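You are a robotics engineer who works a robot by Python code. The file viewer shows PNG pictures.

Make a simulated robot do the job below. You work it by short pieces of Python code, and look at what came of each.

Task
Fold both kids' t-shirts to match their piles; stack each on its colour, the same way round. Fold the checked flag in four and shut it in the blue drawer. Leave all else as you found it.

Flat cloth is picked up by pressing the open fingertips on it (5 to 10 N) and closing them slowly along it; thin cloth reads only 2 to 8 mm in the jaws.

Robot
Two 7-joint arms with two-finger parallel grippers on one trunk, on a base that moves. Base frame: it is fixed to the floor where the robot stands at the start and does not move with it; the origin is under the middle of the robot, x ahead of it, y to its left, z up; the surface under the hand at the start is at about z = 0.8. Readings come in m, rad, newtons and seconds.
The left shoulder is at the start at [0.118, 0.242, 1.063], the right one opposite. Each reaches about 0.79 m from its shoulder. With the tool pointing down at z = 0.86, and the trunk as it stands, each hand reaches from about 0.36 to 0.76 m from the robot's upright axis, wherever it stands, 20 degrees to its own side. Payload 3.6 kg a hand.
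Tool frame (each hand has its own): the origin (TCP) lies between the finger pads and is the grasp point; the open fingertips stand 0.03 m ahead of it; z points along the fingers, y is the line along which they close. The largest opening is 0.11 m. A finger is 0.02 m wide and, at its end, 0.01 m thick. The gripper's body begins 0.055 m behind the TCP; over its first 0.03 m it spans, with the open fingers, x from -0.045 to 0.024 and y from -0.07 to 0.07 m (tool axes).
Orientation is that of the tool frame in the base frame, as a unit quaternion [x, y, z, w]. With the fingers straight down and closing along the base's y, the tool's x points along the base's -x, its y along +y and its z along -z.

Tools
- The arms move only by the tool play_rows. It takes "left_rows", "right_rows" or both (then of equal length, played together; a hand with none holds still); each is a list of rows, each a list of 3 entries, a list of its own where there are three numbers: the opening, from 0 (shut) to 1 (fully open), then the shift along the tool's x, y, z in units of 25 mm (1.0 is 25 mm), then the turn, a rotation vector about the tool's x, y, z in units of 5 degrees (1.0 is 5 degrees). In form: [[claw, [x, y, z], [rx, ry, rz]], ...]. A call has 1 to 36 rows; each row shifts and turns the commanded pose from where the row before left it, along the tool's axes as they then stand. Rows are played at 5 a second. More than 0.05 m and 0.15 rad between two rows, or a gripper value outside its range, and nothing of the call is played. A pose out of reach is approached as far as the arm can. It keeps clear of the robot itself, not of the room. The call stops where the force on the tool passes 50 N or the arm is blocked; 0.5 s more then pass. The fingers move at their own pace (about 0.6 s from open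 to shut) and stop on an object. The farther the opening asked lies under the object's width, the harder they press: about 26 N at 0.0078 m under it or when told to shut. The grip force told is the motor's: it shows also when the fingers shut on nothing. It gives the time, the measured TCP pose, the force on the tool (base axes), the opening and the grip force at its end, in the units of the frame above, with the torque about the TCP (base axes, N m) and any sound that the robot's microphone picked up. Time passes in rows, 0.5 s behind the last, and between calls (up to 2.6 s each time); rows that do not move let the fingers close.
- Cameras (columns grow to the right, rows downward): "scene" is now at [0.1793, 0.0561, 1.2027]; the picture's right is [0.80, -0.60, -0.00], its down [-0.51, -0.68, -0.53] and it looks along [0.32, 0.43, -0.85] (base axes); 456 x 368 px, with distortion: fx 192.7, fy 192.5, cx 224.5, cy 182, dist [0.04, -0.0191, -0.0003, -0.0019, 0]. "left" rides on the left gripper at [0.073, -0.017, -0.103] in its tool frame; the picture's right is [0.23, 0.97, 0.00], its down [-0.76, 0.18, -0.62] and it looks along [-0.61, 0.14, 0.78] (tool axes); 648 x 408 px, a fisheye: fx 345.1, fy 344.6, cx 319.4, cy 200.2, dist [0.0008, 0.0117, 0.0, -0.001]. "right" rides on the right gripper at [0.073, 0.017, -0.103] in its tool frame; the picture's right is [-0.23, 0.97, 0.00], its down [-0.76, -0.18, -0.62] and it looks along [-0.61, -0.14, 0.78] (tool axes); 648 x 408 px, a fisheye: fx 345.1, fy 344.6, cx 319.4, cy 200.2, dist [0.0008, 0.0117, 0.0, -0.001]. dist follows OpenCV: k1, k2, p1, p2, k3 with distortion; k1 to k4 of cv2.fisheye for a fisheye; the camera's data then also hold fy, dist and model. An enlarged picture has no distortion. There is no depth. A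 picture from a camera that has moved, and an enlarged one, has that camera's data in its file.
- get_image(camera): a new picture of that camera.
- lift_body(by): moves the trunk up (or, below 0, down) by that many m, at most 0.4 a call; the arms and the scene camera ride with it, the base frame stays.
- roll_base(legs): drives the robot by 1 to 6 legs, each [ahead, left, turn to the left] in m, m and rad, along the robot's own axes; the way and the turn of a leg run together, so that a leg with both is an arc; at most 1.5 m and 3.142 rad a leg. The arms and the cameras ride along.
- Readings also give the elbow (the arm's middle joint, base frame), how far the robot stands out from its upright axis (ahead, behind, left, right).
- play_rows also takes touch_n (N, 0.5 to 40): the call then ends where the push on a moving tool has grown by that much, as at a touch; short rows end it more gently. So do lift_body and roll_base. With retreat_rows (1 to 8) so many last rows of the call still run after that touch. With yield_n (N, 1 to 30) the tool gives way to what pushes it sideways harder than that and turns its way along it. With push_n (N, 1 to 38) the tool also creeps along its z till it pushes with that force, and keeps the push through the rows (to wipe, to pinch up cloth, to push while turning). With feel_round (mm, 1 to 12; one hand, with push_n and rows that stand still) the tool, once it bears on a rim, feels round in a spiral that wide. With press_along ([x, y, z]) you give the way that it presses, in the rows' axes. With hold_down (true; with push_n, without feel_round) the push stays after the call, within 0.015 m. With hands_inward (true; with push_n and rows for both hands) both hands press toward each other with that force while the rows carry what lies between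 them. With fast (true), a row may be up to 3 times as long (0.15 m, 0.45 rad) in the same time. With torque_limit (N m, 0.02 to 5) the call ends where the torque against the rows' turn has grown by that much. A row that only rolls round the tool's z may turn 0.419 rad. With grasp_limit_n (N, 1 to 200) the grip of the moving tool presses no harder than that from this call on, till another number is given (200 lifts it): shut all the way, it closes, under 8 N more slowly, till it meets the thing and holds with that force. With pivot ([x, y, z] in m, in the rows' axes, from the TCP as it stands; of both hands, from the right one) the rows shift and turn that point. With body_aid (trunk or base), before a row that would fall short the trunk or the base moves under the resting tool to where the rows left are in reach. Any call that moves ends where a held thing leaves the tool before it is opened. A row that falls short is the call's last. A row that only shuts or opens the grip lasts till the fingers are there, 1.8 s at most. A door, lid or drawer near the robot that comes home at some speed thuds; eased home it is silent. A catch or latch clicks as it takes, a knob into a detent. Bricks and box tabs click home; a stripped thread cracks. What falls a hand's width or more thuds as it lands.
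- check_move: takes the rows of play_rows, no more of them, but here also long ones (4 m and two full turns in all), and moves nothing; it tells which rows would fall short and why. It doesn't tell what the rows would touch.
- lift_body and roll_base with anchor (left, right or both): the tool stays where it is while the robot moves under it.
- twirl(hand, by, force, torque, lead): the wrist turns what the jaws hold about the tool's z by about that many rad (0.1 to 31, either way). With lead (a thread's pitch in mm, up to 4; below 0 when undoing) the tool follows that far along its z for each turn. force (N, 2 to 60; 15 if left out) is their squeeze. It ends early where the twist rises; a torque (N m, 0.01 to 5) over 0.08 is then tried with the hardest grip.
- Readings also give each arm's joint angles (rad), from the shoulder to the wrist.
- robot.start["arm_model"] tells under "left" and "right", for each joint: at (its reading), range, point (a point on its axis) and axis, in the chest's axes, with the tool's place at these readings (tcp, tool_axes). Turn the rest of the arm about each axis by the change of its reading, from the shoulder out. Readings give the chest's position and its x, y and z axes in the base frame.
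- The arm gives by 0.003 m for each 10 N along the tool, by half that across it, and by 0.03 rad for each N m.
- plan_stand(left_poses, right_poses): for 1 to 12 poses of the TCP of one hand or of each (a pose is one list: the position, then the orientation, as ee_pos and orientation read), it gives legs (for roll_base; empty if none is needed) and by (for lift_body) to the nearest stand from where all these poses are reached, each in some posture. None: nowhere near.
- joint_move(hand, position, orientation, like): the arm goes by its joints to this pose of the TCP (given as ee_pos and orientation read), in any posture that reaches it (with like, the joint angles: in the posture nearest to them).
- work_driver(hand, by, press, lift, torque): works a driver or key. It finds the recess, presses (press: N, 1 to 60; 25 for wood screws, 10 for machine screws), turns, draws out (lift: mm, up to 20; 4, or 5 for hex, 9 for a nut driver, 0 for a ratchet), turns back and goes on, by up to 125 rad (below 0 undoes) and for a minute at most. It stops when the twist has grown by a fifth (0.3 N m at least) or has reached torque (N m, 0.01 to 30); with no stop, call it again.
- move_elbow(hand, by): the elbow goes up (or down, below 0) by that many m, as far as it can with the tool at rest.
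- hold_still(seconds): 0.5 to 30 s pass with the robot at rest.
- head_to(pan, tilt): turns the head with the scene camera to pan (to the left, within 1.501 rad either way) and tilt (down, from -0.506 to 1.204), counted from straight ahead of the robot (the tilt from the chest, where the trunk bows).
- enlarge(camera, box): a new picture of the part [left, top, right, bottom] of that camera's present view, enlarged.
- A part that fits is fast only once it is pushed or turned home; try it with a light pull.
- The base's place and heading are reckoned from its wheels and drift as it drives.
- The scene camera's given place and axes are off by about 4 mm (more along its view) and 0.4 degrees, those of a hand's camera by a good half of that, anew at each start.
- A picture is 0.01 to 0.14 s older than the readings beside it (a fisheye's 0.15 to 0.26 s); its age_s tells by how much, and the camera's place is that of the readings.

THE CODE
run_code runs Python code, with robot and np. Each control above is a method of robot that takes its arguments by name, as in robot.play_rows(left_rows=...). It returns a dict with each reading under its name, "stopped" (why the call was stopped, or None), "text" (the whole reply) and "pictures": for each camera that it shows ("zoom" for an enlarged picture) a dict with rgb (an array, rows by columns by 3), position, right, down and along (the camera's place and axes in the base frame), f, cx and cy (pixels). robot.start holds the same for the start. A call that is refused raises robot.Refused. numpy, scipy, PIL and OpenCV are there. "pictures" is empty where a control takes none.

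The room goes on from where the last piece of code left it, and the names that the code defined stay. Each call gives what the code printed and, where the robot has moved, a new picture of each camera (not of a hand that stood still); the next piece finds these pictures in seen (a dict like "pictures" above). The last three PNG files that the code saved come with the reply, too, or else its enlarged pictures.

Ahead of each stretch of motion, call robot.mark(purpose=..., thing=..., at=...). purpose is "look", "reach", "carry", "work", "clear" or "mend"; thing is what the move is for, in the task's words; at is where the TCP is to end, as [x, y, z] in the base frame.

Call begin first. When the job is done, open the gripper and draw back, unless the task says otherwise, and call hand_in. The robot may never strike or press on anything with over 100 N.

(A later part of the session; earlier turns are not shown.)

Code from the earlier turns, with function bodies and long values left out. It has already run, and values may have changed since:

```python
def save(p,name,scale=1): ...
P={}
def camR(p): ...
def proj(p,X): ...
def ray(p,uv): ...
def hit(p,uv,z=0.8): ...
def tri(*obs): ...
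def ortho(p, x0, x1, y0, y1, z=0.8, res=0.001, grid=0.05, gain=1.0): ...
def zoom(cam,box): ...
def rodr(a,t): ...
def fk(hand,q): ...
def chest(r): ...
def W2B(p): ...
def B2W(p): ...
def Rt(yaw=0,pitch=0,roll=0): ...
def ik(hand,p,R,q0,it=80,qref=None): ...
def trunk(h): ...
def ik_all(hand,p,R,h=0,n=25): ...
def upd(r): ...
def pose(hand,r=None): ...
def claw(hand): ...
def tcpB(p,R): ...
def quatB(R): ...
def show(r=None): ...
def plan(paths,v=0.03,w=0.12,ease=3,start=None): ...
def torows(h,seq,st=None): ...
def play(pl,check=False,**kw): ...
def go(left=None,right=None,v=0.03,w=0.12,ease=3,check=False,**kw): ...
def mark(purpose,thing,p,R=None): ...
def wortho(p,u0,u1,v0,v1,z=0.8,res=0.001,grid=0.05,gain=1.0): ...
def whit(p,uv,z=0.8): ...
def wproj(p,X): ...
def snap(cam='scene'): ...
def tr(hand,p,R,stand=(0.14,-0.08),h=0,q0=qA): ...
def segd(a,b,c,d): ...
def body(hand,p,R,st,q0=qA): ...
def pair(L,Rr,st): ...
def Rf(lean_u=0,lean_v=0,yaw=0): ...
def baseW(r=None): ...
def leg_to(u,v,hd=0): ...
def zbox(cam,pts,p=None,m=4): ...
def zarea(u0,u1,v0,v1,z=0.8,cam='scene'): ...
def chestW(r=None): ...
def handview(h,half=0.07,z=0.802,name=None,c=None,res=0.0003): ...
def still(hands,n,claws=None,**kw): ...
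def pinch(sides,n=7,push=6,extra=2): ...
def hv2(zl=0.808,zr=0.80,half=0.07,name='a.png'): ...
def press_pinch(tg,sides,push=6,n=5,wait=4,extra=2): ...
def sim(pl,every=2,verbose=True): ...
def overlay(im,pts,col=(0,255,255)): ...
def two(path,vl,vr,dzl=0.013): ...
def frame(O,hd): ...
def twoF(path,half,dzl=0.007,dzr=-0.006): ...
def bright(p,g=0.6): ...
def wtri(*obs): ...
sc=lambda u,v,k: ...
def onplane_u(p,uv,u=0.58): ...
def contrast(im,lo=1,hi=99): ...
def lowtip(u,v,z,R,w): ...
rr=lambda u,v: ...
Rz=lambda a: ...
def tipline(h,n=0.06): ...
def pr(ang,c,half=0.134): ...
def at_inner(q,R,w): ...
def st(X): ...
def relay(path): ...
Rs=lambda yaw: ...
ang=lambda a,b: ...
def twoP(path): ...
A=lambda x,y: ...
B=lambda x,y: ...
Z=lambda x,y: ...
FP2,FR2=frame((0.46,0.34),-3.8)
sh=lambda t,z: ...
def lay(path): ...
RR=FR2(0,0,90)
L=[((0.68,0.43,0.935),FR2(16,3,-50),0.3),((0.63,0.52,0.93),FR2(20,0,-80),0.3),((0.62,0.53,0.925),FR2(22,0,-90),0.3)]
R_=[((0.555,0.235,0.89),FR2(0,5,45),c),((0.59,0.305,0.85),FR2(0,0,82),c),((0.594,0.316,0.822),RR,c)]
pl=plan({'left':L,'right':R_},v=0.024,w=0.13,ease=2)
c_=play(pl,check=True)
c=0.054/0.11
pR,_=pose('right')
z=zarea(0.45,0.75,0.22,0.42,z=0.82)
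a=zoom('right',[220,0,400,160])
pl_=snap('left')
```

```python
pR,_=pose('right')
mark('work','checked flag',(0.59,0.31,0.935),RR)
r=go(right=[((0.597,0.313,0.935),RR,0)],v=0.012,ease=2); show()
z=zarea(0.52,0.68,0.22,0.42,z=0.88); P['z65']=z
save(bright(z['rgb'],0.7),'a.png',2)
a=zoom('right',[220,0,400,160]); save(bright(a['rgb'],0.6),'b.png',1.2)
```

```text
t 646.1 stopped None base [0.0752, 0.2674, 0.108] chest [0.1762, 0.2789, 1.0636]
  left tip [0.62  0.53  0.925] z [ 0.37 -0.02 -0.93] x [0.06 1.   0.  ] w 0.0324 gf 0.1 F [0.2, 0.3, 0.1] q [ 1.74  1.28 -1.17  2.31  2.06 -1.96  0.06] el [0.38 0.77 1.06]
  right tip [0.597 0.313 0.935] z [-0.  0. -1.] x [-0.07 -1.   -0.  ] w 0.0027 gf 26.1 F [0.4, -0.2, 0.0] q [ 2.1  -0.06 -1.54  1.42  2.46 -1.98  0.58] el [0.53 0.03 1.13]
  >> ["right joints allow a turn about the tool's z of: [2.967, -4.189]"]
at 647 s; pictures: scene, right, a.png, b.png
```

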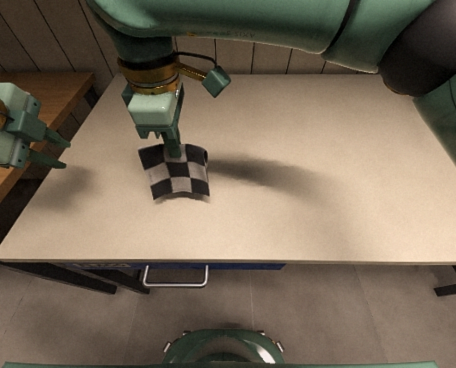

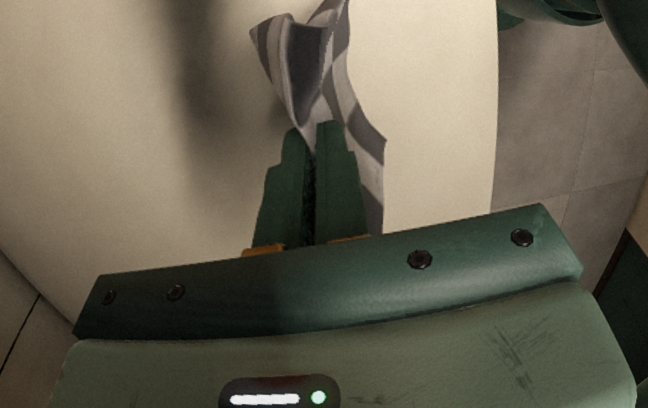

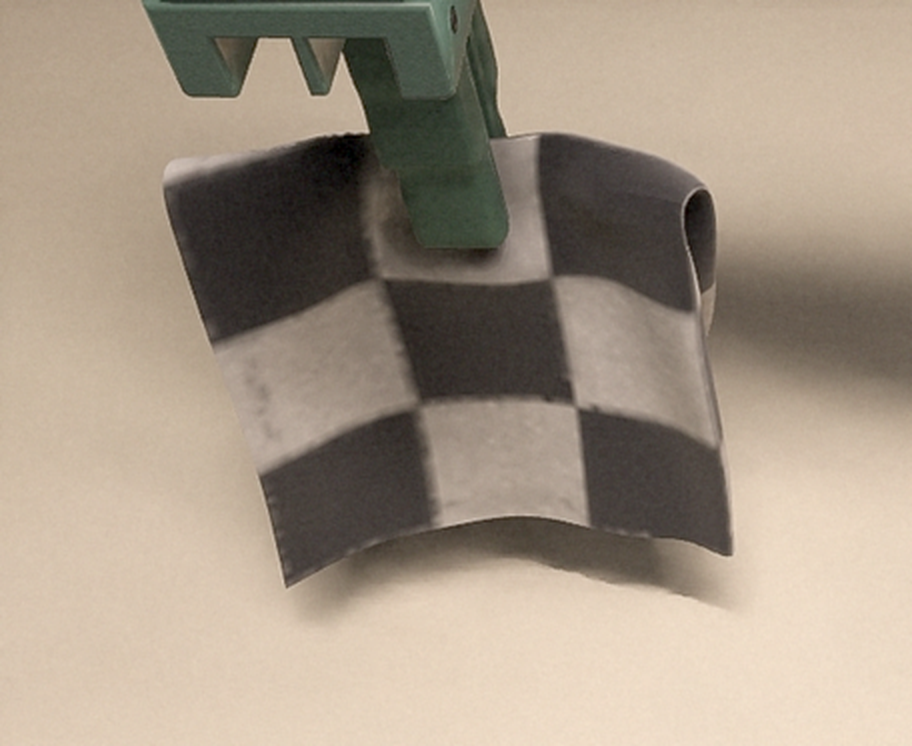

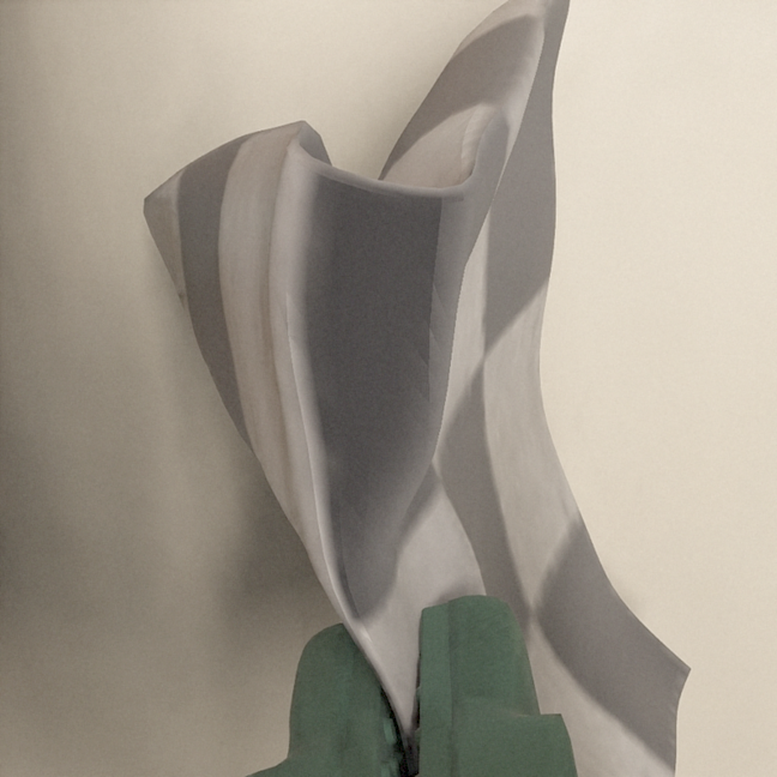

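```python
mark('reach','blue drawer',(0.28,0.58,0.925),pose('left')[1])
r=upd(robot.roll_base(legs=[leg_to(-0.215,0.30,-3.8)])); show(); print(baseW())
z=zarea(0.36,0.47,0.05,0.62,z=0.74); P['z66']=z
save(bright(z['rgb'],0.6),'a.png',2)
```

```text
t 649.0 stopped None base [-0.2582, 0.2553, 0.109] chest [-0.1591, 0.2686, 1.0638]
  left tip [0.289 0.576 0.926] z [ 0.37 -0.02 -0.93] x [0.07 1.   0.  ] w 0.0324 gf 0.0 F [-0.1, 0.3, 0.1] q [ 1.74  1.28 -1.17  2.31  2.06 -1.96  0.06] el [0.05 0.82 1.06]
  right tip [0.265 0.358 0.936] z [-0.  0. -1.] x [-0.07 -1.   -0.  ] w 0.0027 gf 26.1 F [0.4, -0.1, -0.5] q [ 2.1  -0.06 -1.54  1.42  2.46 -1.98  0.58] el [0.19 0.08 1.13]
[-0.212  0.295 -3.355]
at 650 s; pictures: scene, right, left, a.png
```

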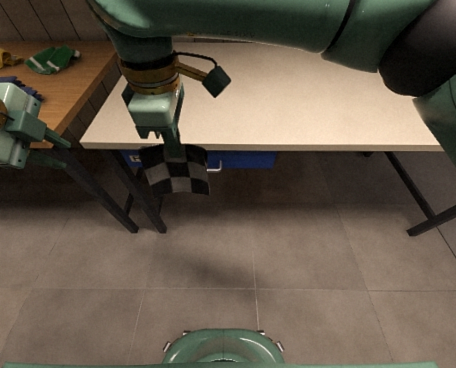

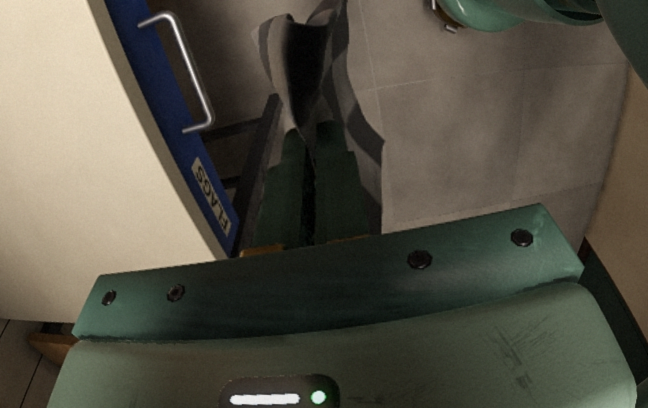

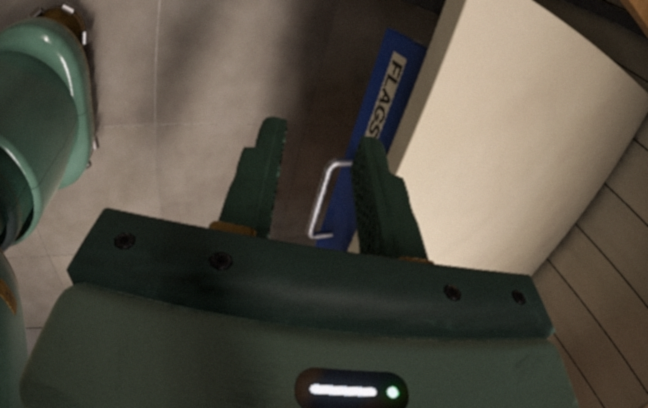

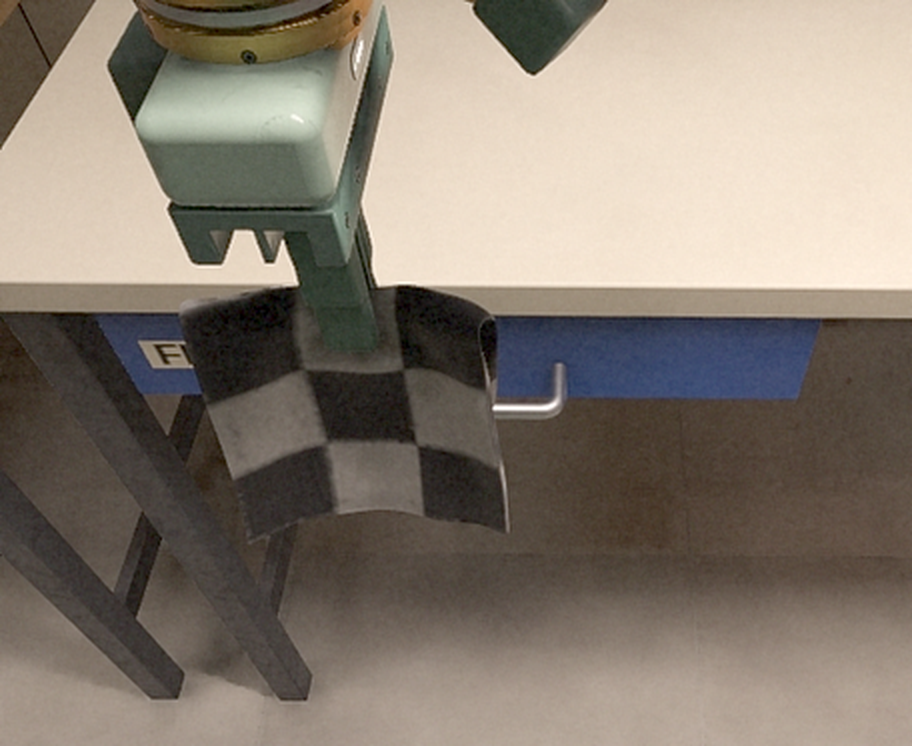

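```python
a=zoom('left',[285,140,385,255]); b=zoom('right',[110,0,240,145]); P['zl66']=a; P['zr66']=b
save(np.hstack([bright(a['rgb'],0.6),bright(b['rgb'],0.6)]),'a.png',1.2)
```

```text
at 650 s; pictures: a.png
```

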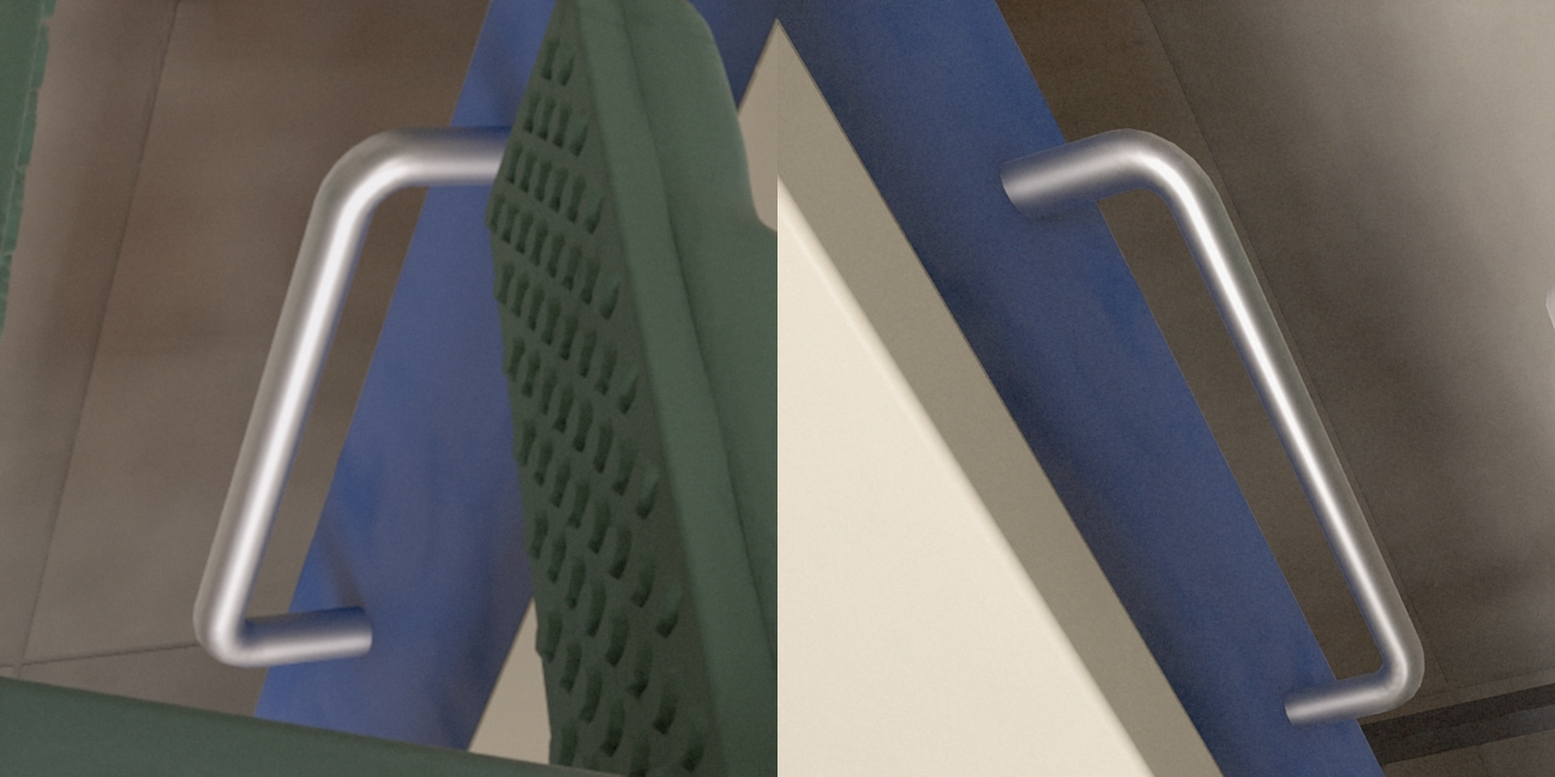

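```python
z=P['z66']
A=lambda x,y:(a,(x/1.2,y/1.2)); B=lambda x,y:(b,((x-778)/1.2,y/1.2)); Z=lambda x,y:(z,(x/2,y/2))
for n,o in [('root R (l,r)',(A(368,631),B(1010,188))),('root R (s,r)',(Z(559,364),B(1010,188))),('root R all',(Z(559,364),A(368,631),B(1010,188))),('bend R',(A(220,635),B(1160,162))),('bend L',(A(358,178),B(1402,680)))]:
    X,e=wtri(*o); print(n,X,np.round(np.abs(np.array(e)).max(),1))
print('table edge',whit(z,(10,141),0.8),whit(z,(450,144),0.8))
# drawer front corners on the plane of the front
def onplane(p,uv,X0,hd):
    n=np.array([np.cos(np.radians(hd)),np.sin(np.radians(hd)),0]); A0=whit(p,uv,0.9); A1=whit(p,uv,0.6); t=((X0-A0)@n)/((A1-A0)@n); return (A0+t*(A1-A0)).round(3)
X0=wtri(Z(559,364),B(1010,188))[0]
for n,uv in [('bottom R',(798,398)),('top R',(822,319)),('bottom L',(135,393))]: print(n,onplane(z,np.array(uv)/2,X0,-3.8))
```

```text
root R (l,r) [0.444 0.271 0.715] 17.1
root R (s,r) [0.44  0.27  0.713] 0.0
root R all [0.444 0.27  0.713] 21.7
bend R [0.406 0.276 0.715] 13.6
bend L [0.414 0.407 0.718] 12.4
table edge [0.454 0.617 0.8  ] [0.413 0.05  0.8  ]
bottom R [0.428 0.088 0.675]
top R [0.428 0.089 0.759]
bottom L [0.462 0.594 0.678]
at 650 s; pictures: none, as the robot has not moved
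```

```python
FD,FRD=frame((0.411,0.352),-4.0); zb=0.719
def atbar(s,lean,depth=0.018,back=0.0):
    R=FRD(lean,0,-90); return FD(s,0,zb)+R[:,2]*(depth-back),R
c=0.036/0.11
L=[((0.31,0.50,0.875),FRD(28,0,-90),c),(*atbar(0,36,back=0.085),c),(*atbar(0,36,back=0.045),c)]
R_=[((0.28,0.25,0.94),FRD(0,0,60),0),((0.31,0.15,0.94),FRD(0,0,15),0),((0.32,0.12,0.94),FRD(0,0,0),0)]
pl=plan({'left':L,'right':R_},v=0.02,w=0.1,ease=3); sim(pl,every=1)
p2=plan({'left':[(*atbar(0,36),c),(*atbar(-0.08,32),c),(*atbar(-0.22,14),c)]},start={'left':pl['left'][-1]},v=0.015)
full={'left':pl['left']+p2['left'],'right':pl['right']+[pl['right'][-1]]*len(p2['left'])}; sim(full); c_=play(full,check=True)
if 'every row' in c_['text']:
    mark('reach','blue drawer',L[-1][0],L[-1][1])
    r=play(pl); show()
    z=zarea(0.33,0.47,0.22,0.46,z=0.73); P['z67']=z
    save(bright(z['rgb'],0.6),'a.png',2)
```

```text
{'e': 0.0, 'cl': 0.097, 'mg': 0.162, 'reach': 0.492} {'left': array([ 1.39,  0.5 , -1.46,  1.85,  1.05, -1.7 ,  0.31]), 'right': array([ 2.34,  0.54, -1.91,  1.67,  2.52, -1.75,  1.59])} low elbows {'left': array([0.19, 0.64, 0.93]), 'right': array([0.19, 0.07, 1.13])}
{'e': 0.0, 'cl': 0.098, 'mg': 0.165, 'reach': 0.492} {'left': array([ 1.28,  0.57, -1.56,  2.26,  1.46, -2.05,  0.76]), 'right': array([ 2.34,  0.54, -1.91,  1.67,  2.52, -1.75,  1.59])} low elbows {'left': array([0.16, 0.66, 0.91]), 'right': array([0.19, 0.07, 1.13])}
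check 43 rows: every row is in reach
t 655.0 stopped None base [-0.2582, 0.2553, 0.109] chest [-0.1587, 0.2684, 1.0637]
  left tip [0.396 0.353 0.741] z [ 0.59 -0.04 -0.81] x [0.07 1.   0.  ] w 0.0354 gf 0.1 F [0.3, 0.2, 0.3] q [ 1.38  0.5  -1.46  1.85  1.05 -1.71  0.31] el [0.19 0.64 0.93]
  right tip [0.321 0.12  0.939] z [ 0.  0. -1.] x [-1.    0.07  0.  ] w 0.0027 gf 26.3 F [0.8, 0.2, -0.1] q [ 2.35  0.54 -1.93  1.67  2.52 -1.74  1.58] el [ 0.14 -0.1   1.18]
  >> ["left joints allow a turn about the tool's z of: [3.84, -3.665]", "right joints allow a turn about the tool's z of: [1.92, -5.411]"]
at 655 s; pictures: scene, right, left, a.png
```

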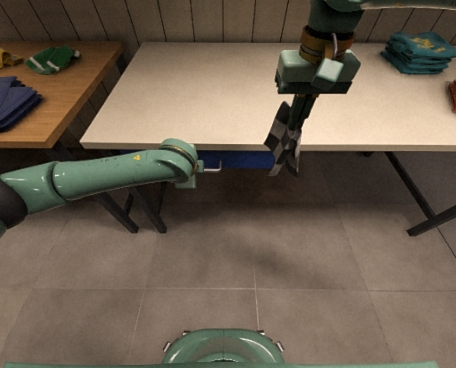

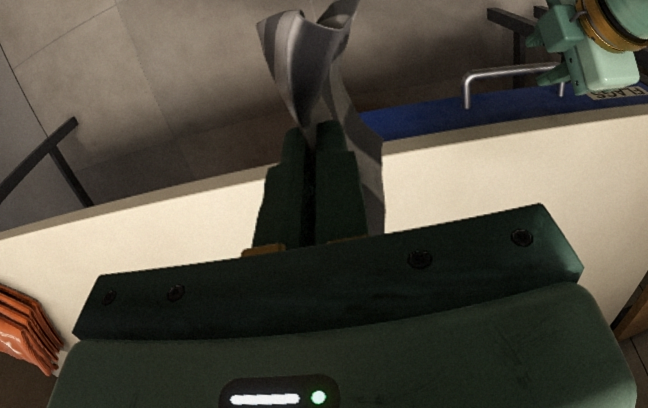

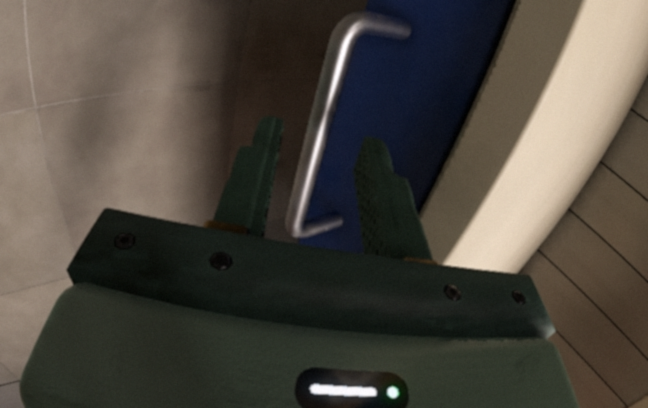

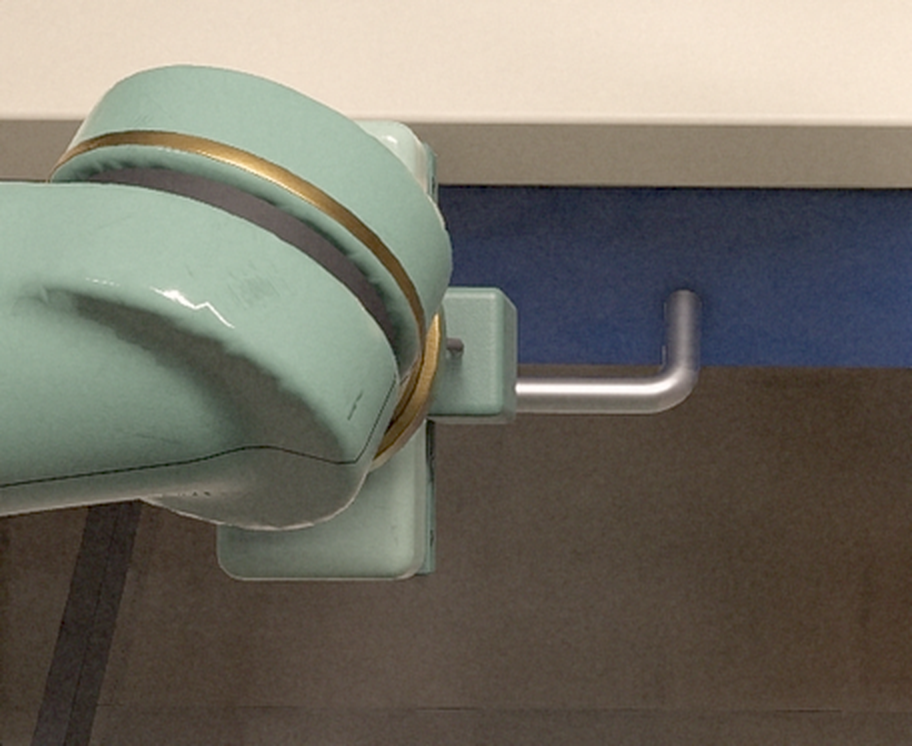

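```python
pl_=snap('left')
print('bend L',wtri((pl_,(349,24)),A(358,178))); print('bend R',wtri((pl_,(296,230)),A(220,635))); print('root R',wtri((pl_,(340,221)),A(368,631)))
print([np.round(wproj(pl_,FD(0,t,zb)),0) for t in (0.03,0,-0.03)])
print(onplane(pl_,(408,31),np.array([0.45,0.34,0]),-4))
```

```text
bend L (array([0.423, 0.4  , 0.712]), [array([-1.7, -1.2]), array([3.1, 2.7])])
bend R (array([0.405, 0.282, 0.724]), [array([ 1., -5.]), array([-4.3, 10.6])])
root R (array([0.448, 0.267, 0.719]), [array([ 0.4, -5.2]), array([-3.1, 12.5])])
[array([334.,  62.]), array([320., 118.]), array([307., 166.])]
[0.454 0.401 0.723]
at 655 s; pictures: none, as the robot has not moved
```

```python
FD,FRD=frame((0.412,0.352),-4.0); cg=0.0135/0.11
pa=plan({'left':[(*atbar(0,36),c)]},v=0.01,ease=2)['left']
pg=[(pa[-1][0],pa[-1][1],x) for x in (0.24,0.17,cg,cg)]
mark('reach','blue drawer',pa[-1][0],pa[-1][1])
r=play({'left':pa+pg}); show()
if not r['stopped'] and np.abs(r['left_force']).max()<15:
    mark('work','blue drawer',*atbar(-0.04,35))
    r=go(left=[(*atbar(-0.04,35),cg)],v=0.006,ease=2); show()
```

```text
t 658.2 stopped None base [-0.2582, 0.2553, 0.109] chest [-0.1587, 0.2684, 1.0637]
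  left tip [0.422 0.35  0.704] z [ 0.58 -0.04 -0.81] x [ 0.07  1.   -0.  ] w 0.0132 gf 0.0 F [0.2, 0.0, 0.5] q [ 1.35  0.46 -1.47  1.68  0.95 -1.54  0.2 ] el [0.19 0.63 0.92]
  right tip [0.321 0.12  0.94 ] z [ 0.  0. -1.] x [-1.    0.07  0.  ] w 0.0027 gf 26.2 F [0.9, 0.1, -0.2] q [ 2.35  0.54 -1.93  1.67  2.52 -1.74  1.58] el [ 0.14 -0.1   1.18]
  >> ["left joints allow a turn about the tool's z of: [3.665, -3.84]"]
Traceback (most recent call last):
  File "code186", line 6, in <module>
    if not r['stopped'] and np.abs(r['left_force']).max()<15:
                                   ~^^^^^^^^^^^^^^
KeyError: 'left_force'
at 658 s; pictures: scene, left
```

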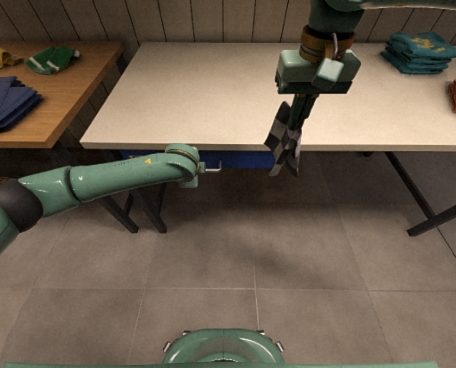

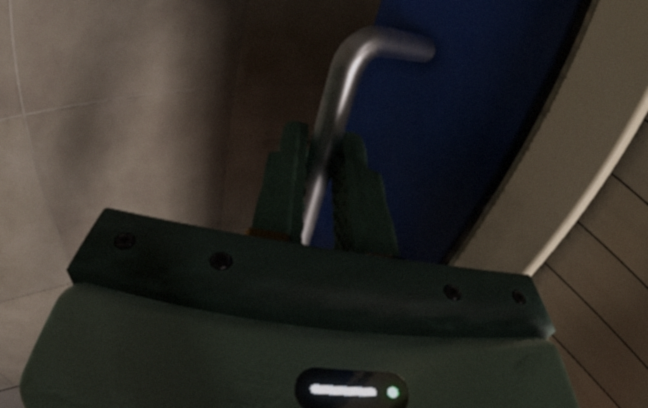

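```python
mark('work','blue drawer',*atbar(-0.04,35))
r=go(left=[(*atbar(-0.04,35),cg)],v=0.007,ease=2); show()
print([k for k in r.keys()])
```

```text
t 660.3 stopped None base [-0.2582, 0.2553, 0.109] chest [-0.1582, 0.2684, 1.0643]
  left tip [0.388 0.355 0.708] z [ 0.58 -0.04 -0.81] x [ 0.06  1.   -0.  ] w 0.0162 gf 7.4 F [14.1, 1.8, 6.9] q [ 1.33  0.5  -1.49  1.82  0.96 -1.64  0.32] el [0.18 0.64 0.92]
  right tip [0.321 0.119 0.939] z [ 0.  0. -1.] x [-1.    0.07  0.  ] w 0.0027 gf 26.2 F [1.1, 0.1, -0.3] q [ 2.35  0.54 -1.93  1.67  2.52 -1.74  1.58] el [ 0.14 -0.1   1.18]
  >> ["left joints allow a turn about the tool's z of: [3.84, -3.665]"]
['stopped', 'text', 'clock', 'left_ee_pos', 'left_orientation', 'left_wrist_force', 'left_torque', 'left_gripper_width', 'left_finger_force', 'left_joint angles', 'left_elbow', 'right_ee_pos', 'right_orientation', 'right_wrist_force', 'right_torque', 'right_gripper_width', 'right_finger_force', 'right_joint angles', 'right_elbow', "left joints allow a turn about the tool's z of", 'trunk travel left (down, up)', 'robot x, y, heading', 'stands out', 'chest position', 'chest axes', 'head pan, tilt', 'pictures']
at 660 s; pictures: scene, left
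```

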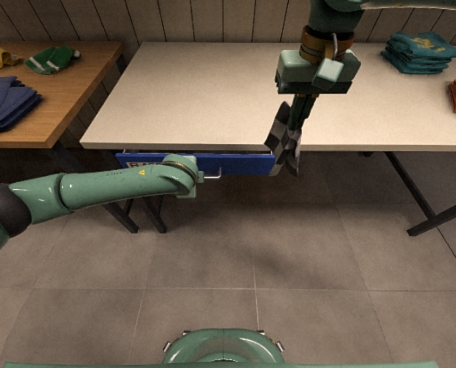

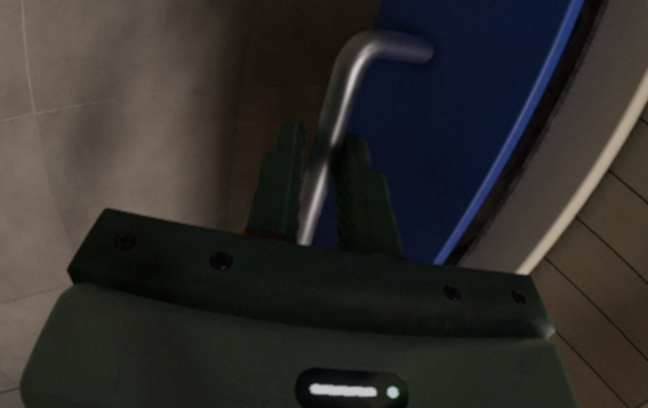

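```python
L=[(*atbar(-0.10,28,depth=0.02),cg),(*atbar(-0.225,15,depth=0.02),cg)]
pl=plan({'left':L},v=0.013,w=0.05,ease=3); sim(pl)
mark('work','blue drawer',L[-1][0],L[-1][1])
r=play(pl); show()
z=zarea(0.17,0.47,0.05,0.62,z=0.72); P['z68']=z
save(bright(z['rgb'],0.55),'a.png',2.2)
```

```text
{'e': 0.0, 'cl': 0.177, 'mg': 0.234, 'reach': 0.446} {'left': array([ 1.28,  0.57, -1.58,  2.28,  1.43, -2.06,  0.78]), 'right': array([ 2.35,  0.54, -1.93,  1.67,  2.52, -1.74,  1.58])} low elbows {'left': array([0.16, 0.66, 0.91]), 'right': array([ 0.14, -0.1 ,  1.18])}
t 664.4 stopped None base [-0.2582, 0.2553, 0.109] chest [-0.1582, 0.2687, 1.0642]
  left tip [0.194 0.369 0.703] z [ 0.27 -0.02 -0.96] x [ 0.07  1.   -0.  ] w 0.0165 gf 8.1 F [14.2, 4.3, 10.1] q [ 1.29  0.57 -1.58  2.3   1.42 -2.06  0.8 ] el [0.16 0.66 0.91]
  right tip [0.321 0.12  0.939] z [ 0.  0. -1.] x [-1.    0.07  0.  ] w 0.0027 gf 26.0 F [0.9, 0.4, -0.4] q [ 2.35  0.54 -1.93  1.67  2.52 -1.74  1.58] el [ 0.14 -0.1   1.18]
  >> ["left joints allow a turn about the tool's z of: [3.84, -2.269]"]
at 664 s; pictures: scene, left, a.png
```

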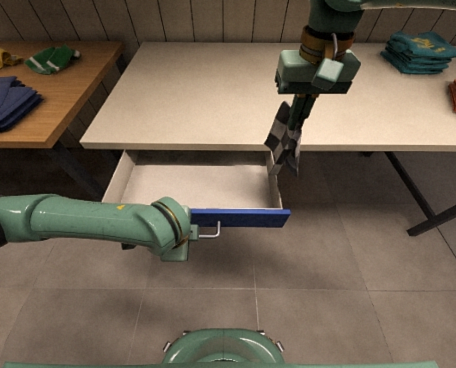

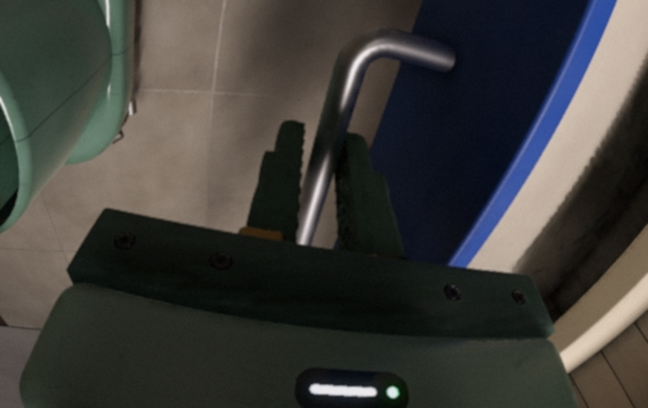

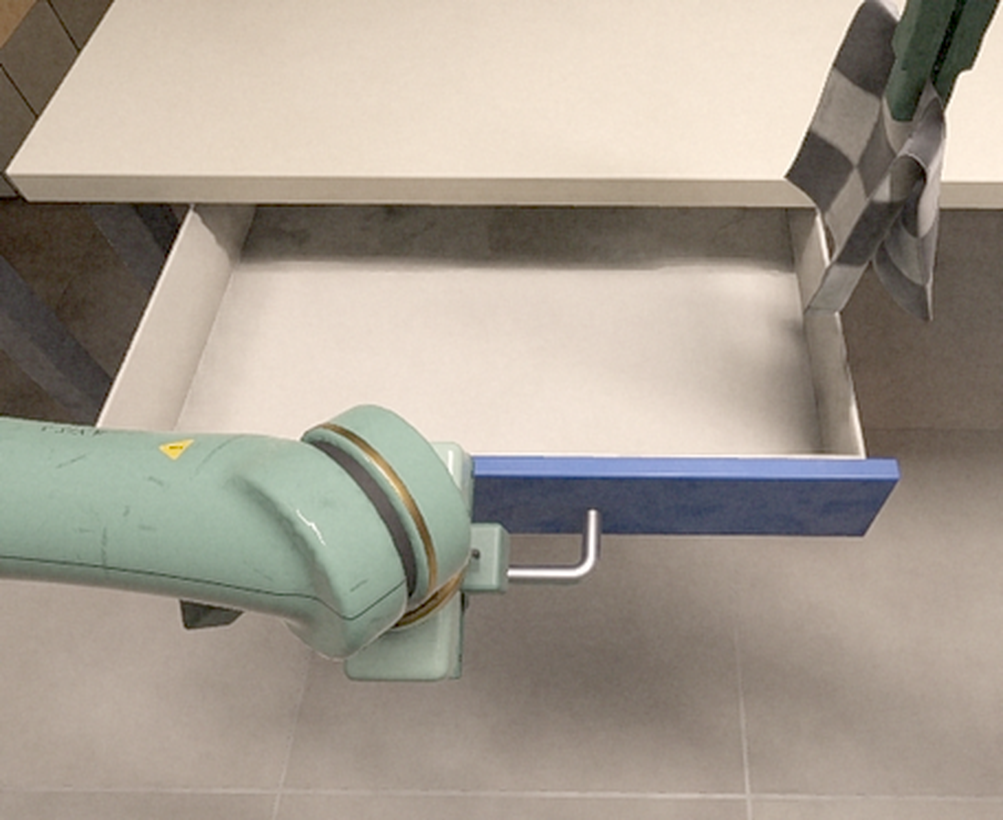

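```python
z=P['z68']; pr_=snap('right'); Z=lambda x,y:(z,(x/2.2,y/2.2))
save(bright(pr_['rgb'],0.55),'a.png',1.6)
print('front top R',whit(z,(897/2.2,461/2.2),0.77),'inner front R',whit(z,(862/2.2,457/2.2),0.755),'wall top R far',whit(z,(820/2.2,208/2.2),0.755),'wall top L',whit(z,(193/2.2,205/2.2),0.755),whit(z,(100/2.2,425/2.2),0.755))
for zz in (0.675,0.685,0.695): print(zz,'floor L',whit(z,(255/2.2,206/2.2),zz).round(3),whit(z,(178/2.2,430/2.2),zz).round(3),'floor R',whit(z,(790/2.2,208/2.2),zz).round(3),whit(z,(822/2.2,453/2.2),zz).round(3))
FI,FRI=frame((0.342,0.35),-4.0); zf=0.685
path=[(0.04,0.90,10),(0.115,0.83,24),(0.11,0.797,28),(0.05,0.775,31),(-0.01,0.745,34),(-0.055,0.715,37),(-0.08,0.70,38)]
pl=plan({'right':[(FI(0,t,zz),FRI(0,ro,0),0) for t,zz,ro in path]},v=0.015,ease=3); sim(pl,every=1); c_=play(pl,check=True)
```

```text
front top R [0.214 0.107 0.77 ] inner front R [0.226 0.122 0.755] wall top R far [0.434 0.104 0.755] wall top L [0.467 0.575 0.755] [0.277 0.588 0.755]
0.675 floor L [0.545 0.572 0.675] [0.319 0.584 0.675] floor R [0.513 0.098 0.675] [0.271 0.12  0.675]
0.685 floor L [0.535 0.566 0.685] [0.313 0.579 0.685] floor R [0.504 0.102 0.685] [0.266 0.123 0.685]
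0.695 floor L [0.525 0.561 0.695] [0.306 0.573 0.695] floor R [0.494 0.105 0.695] [0.261 0.127 0.695]
{'e': 0.0, 'cl': 0.032, 'mg': 0.148, 'reach': 0.56} {'left': array([ 1.28,  0.57, -1.58,  2.29,  1.42, -2.06,  0.79]), 'right': array([ 1.6 ,  0.46, -1.8 ,  1.49,  2.02, -0.77,  1.02])} low elbows {'left': array([0.16, 0.66, 0.91]), 'right': array([ 0.17, -0.08,  0.98])}
check 46 rows: every row is in reach
at 664 s; pictures: scene, a.png
```

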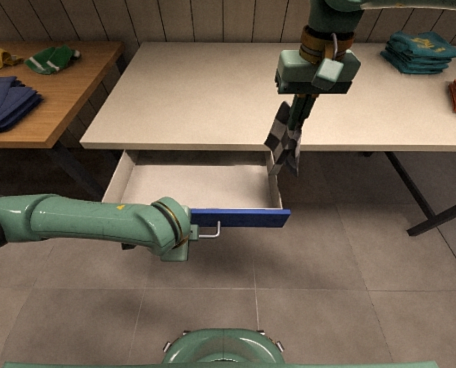

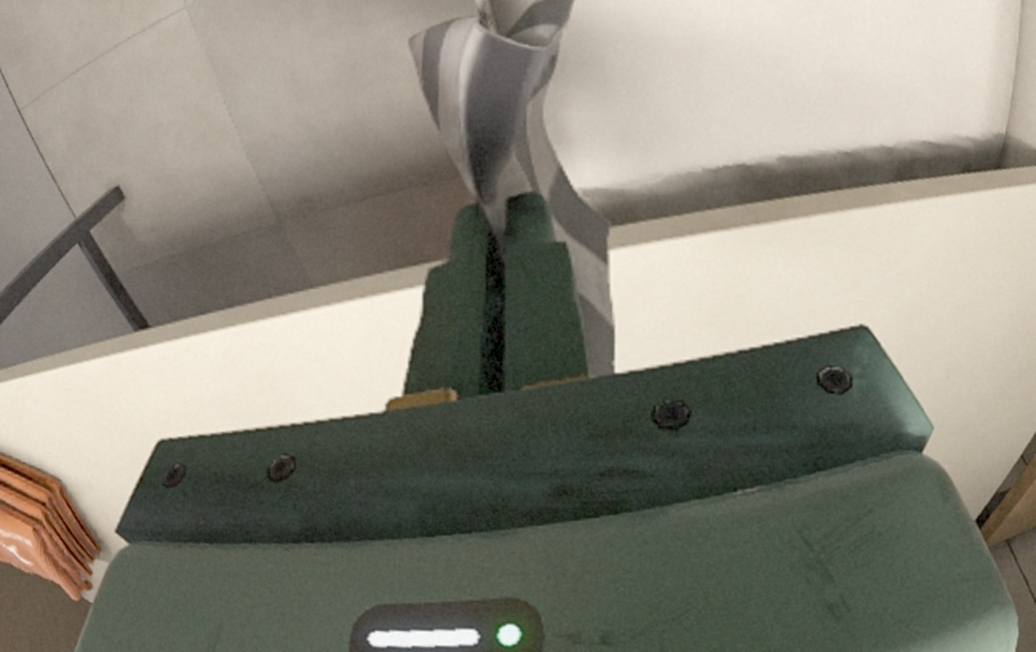

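```python
import inspect
show()
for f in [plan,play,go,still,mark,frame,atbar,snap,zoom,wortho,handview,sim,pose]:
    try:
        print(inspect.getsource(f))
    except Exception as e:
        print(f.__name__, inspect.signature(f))
for c in ['scene','left','right']:
    r=robot.get_image(camera=c)
    p=r['pictures'][c]
    P['now_'+c]=p
    save(p['rgb'],'now_'+c,2 if c=='scene' else 1.5)
```

```text
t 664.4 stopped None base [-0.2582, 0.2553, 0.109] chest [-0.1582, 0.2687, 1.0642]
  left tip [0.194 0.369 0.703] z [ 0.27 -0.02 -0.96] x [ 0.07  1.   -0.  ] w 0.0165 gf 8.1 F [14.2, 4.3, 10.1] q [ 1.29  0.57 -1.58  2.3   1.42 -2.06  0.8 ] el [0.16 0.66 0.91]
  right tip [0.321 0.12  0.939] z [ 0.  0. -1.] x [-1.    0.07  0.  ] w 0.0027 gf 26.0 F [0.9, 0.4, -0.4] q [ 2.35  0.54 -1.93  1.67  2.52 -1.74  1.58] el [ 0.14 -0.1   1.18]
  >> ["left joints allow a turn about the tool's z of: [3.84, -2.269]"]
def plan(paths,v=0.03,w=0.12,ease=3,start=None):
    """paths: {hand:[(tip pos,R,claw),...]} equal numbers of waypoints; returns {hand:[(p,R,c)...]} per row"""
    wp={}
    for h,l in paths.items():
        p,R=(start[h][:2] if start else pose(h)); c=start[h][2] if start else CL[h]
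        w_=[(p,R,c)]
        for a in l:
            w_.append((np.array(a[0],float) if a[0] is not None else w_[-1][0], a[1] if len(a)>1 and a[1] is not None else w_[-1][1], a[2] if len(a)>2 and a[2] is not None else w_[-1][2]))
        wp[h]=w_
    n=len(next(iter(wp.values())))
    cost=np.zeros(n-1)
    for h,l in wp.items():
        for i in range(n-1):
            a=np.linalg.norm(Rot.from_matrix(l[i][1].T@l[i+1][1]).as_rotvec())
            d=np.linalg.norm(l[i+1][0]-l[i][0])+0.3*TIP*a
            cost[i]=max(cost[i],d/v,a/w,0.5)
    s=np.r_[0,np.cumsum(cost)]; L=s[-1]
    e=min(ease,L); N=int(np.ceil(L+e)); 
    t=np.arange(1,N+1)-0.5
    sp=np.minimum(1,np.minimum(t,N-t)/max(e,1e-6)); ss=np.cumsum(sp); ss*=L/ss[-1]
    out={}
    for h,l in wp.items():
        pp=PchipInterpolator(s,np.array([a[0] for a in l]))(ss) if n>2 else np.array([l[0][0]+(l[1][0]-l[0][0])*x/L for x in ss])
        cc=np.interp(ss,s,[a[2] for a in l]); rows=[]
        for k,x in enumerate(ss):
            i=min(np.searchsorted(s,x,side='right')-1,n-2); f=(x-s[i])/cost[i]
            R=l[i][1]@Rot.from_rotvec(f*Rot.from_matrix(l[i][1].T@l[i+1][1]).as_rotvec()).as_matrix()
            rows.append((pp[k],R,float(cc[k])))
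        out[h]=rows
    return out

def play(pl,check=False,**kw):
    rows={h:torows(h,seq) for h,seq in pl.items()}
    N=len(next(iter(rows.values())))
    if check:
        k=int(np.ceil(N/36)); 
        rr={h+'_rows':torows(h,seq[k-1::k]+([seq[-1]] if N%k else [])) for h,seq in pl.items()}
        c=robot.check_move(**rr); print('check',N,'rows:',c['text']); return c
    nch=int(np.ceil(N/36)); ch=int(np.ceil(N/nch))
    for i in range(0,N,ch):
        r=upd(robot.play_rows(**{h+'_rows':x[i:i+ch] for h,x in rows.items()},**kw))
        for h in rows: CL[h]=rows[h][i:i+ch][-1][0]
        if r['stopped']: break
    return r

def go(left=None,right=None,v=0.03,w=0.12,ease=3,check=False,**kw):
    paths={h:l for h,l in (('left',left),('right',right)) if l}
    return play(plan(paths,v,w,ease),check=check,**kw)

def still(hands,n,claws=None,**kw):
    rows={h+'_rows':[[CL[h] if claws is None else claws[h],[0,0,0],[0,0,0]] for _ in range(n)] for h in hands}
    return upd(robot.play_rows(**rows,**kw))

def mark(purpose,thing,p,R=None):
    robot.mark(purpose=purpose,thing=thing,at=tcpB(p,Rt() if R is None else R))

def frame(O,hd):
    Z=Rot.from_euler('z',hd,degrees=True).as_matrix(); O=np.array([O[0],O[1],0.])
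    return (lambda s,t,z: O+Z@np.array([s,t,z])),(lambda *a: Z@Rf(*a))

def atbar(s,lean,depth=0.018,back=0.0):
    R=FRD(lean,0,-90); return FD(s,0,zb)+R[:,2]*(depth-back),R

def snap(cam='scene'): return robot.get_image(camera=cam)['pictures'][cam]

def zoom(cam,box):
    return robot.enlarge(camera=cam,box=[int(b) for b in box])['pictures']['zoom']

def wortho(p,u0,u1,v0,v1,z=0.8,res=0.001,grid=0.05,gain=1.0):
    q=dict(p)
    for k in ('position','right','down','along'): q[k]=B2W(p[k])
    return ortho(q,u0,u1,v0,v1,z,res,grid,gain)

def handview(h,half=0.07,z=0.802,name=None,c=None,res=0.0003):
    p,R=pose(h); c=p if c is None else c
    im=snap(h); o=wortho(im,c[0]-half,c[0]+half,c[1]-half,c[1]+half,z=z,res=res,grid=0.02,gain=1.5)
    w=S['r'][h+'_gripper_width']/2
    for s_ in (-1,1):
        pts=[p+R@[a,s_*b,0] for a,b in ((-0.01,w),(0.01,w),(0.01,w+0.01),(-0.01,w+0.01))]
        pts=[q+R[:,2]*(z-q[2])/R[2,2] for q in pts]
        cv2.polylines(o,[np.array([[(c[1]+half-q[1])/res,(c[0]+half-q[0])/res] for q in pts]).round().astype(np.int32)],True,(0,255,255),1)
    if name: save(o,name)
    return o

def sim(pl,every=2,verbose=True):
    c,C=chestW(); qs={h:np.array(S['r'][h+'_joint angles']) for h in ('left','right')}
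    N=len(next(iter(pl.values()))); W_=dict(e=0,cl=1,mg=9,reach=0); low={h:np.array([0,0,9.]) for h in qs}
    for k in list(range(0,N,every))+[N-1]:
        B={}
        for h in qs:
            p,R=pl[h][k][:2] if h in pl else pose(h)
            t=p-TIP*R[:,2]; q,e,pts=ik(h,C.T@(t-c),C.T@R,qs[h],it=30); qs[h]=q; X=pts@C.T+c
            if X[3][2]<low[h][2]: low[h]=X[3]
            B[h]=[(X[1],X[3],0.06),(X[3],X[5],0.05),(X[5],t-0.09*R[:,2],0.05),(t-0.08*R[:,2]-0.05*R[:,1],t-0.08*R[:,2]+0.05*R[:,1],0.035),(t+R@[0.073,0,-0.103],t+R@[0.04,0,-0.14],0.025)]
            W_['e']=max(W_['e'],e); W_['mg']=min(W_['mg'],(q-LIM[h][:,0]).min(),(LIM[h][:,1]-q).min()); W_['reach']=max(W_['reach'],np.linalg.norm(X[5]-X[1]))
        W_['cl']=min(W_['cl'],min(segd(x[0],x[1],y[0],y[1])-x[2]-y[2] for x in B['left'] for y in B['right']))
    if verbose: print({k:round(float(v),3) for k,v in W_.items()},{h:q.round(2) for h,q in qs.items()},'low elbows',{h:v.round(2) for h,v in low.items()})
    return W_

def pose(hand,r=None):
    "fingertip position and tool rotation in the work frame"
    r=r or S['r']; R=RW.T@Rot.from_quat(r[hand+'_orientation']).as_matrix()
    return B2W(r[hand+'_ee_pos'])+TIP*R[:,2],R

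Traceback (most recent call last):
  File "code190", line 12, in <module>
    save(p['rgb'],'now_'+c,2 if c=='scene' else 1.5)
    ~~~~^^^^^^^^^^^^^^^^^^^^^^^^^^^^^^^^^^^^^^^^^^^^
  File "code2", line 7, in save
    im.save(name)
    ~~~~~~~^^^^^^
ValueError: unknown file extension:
at 664 s; pictures: none, as the robot has not moved
```

```python
for c in ['scene','left','right']:
    p=snap(c)
    P['now_'+c]=p
    save(p['rgb'],'now_'+c+'.png',2 if c=='scene' else 1.5)
```

```text
at 664 s; pictures: now_scene.png, now_left.png, now_right.png
```

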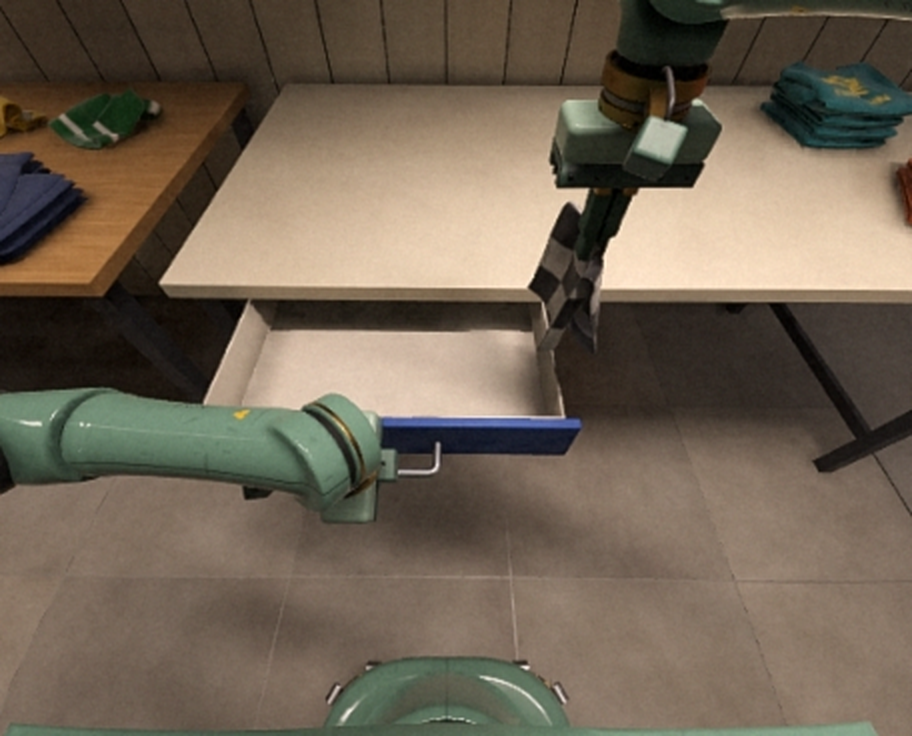

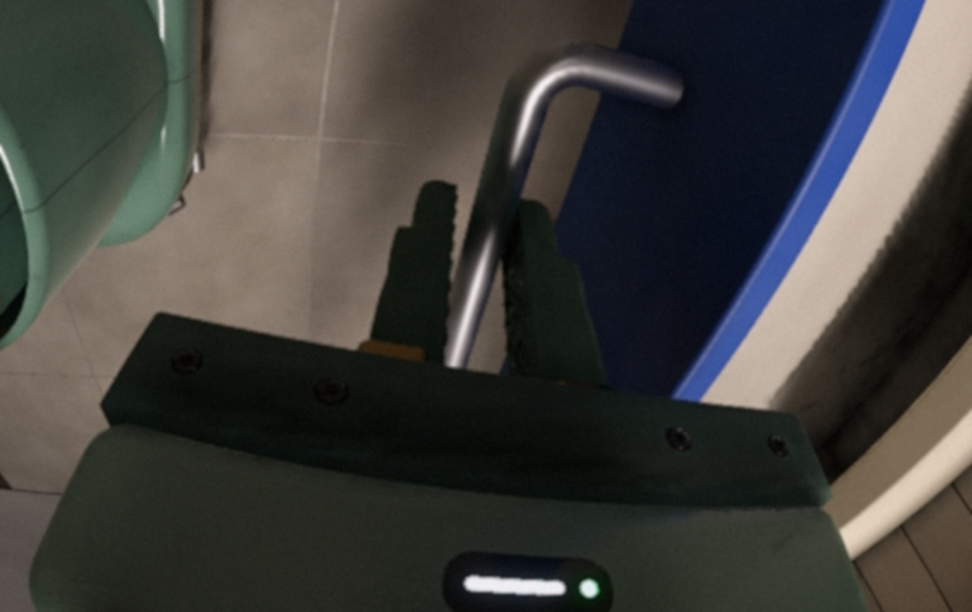

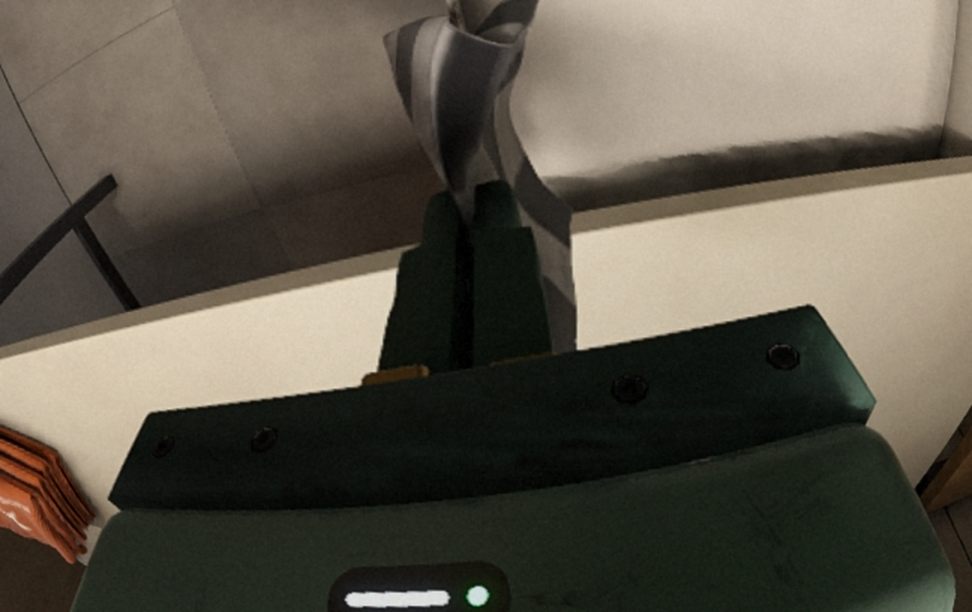

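```python
z=zoom('scene',[225,70,345,190]); save(bright(z['rgb'],1.5),'z1.png',1)
FI,FRI=frame((0.342,0.35),-4)
pth=[(0.04,0.90,10),(0.115,0.83,24),(0.11,0.797,28),(0.05,0.775,31),(-0.01,0.745,34),(-0.055,0.715,37),(-0.08,0.70,38)]
pl=plan({'right':[(FI(0,t,z_),FRI(0,ro,0),0) for t,z_,ro in pth]},v=0.02,w=0.1)
sim(pl); play(pl,check=True)
for a in pl['right']: print(a[0].round(3),end=' ')
o=wortho(P['now_scene'],0.15,0.55,0.0,0.65,z=0.683,res=0.001,gain=1.2); save(o,'o1.png',1.3)
```

```text
{'e': 0.0, 'cl': 0.033, 'mg': 0.155, 'reach': 0.559} {'left': array([ 1.28,  0.57, -1.58,  2.29,  1.42, -2.06,  0.79]), 'right': array([ 1.6 ,  0.46, -1.8 ,  1.49,  2.02, -0.77,  1.02])} low elbows {'left': array([0.16, 0.66, 0.91]), 'right': array([ 0.17, -0.08,  0.98])}
check 35 rows: every row is in reach
[0.322 0.124 0.939] [0.323 0.135 0.939] [0.324 0.154 0.939] [0.326 0.176 0.938] [0.328 0.197 0.937] [0.33  0.218 0.935] [0.332 0.238 0.933] [0.334 0.258 0.93 ] [0.336 0.277 0.927] [0.337 0.296 0.924] [0.339 0.314 0.92 ] [0.34  0.332 0.916] [0.342 0.349 0.912] [0.343 0.366 0.907] [0.344 0.382 0.903] [0.345 0.398 0.897] [0.347 0.417 0.887] [0.348 0.435 0.875] [0.349 0.451 0.859] [0.35  0.462 0.843] [0.35  0.465 0.827] [0.35  0.462 0.806] [0.349 0.456 0.793] [0.348 0.439 0.786] [0.347 0.417 0.78 ] [0.345 0.397 0.774] [0.344 0.379 0.765] [0.343 0.361 0.757] [0.342 0.344 0.747] [0.34  0.328 0.737] [0.339 0.312 0.726] [0.338 0.295 0.715] [0.337 0.281 0.707] [0.337 0.273 0.702] [0.336 0.27  0.7  ]
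at 664 s; pictures: scene, z1.png, o1.png
```

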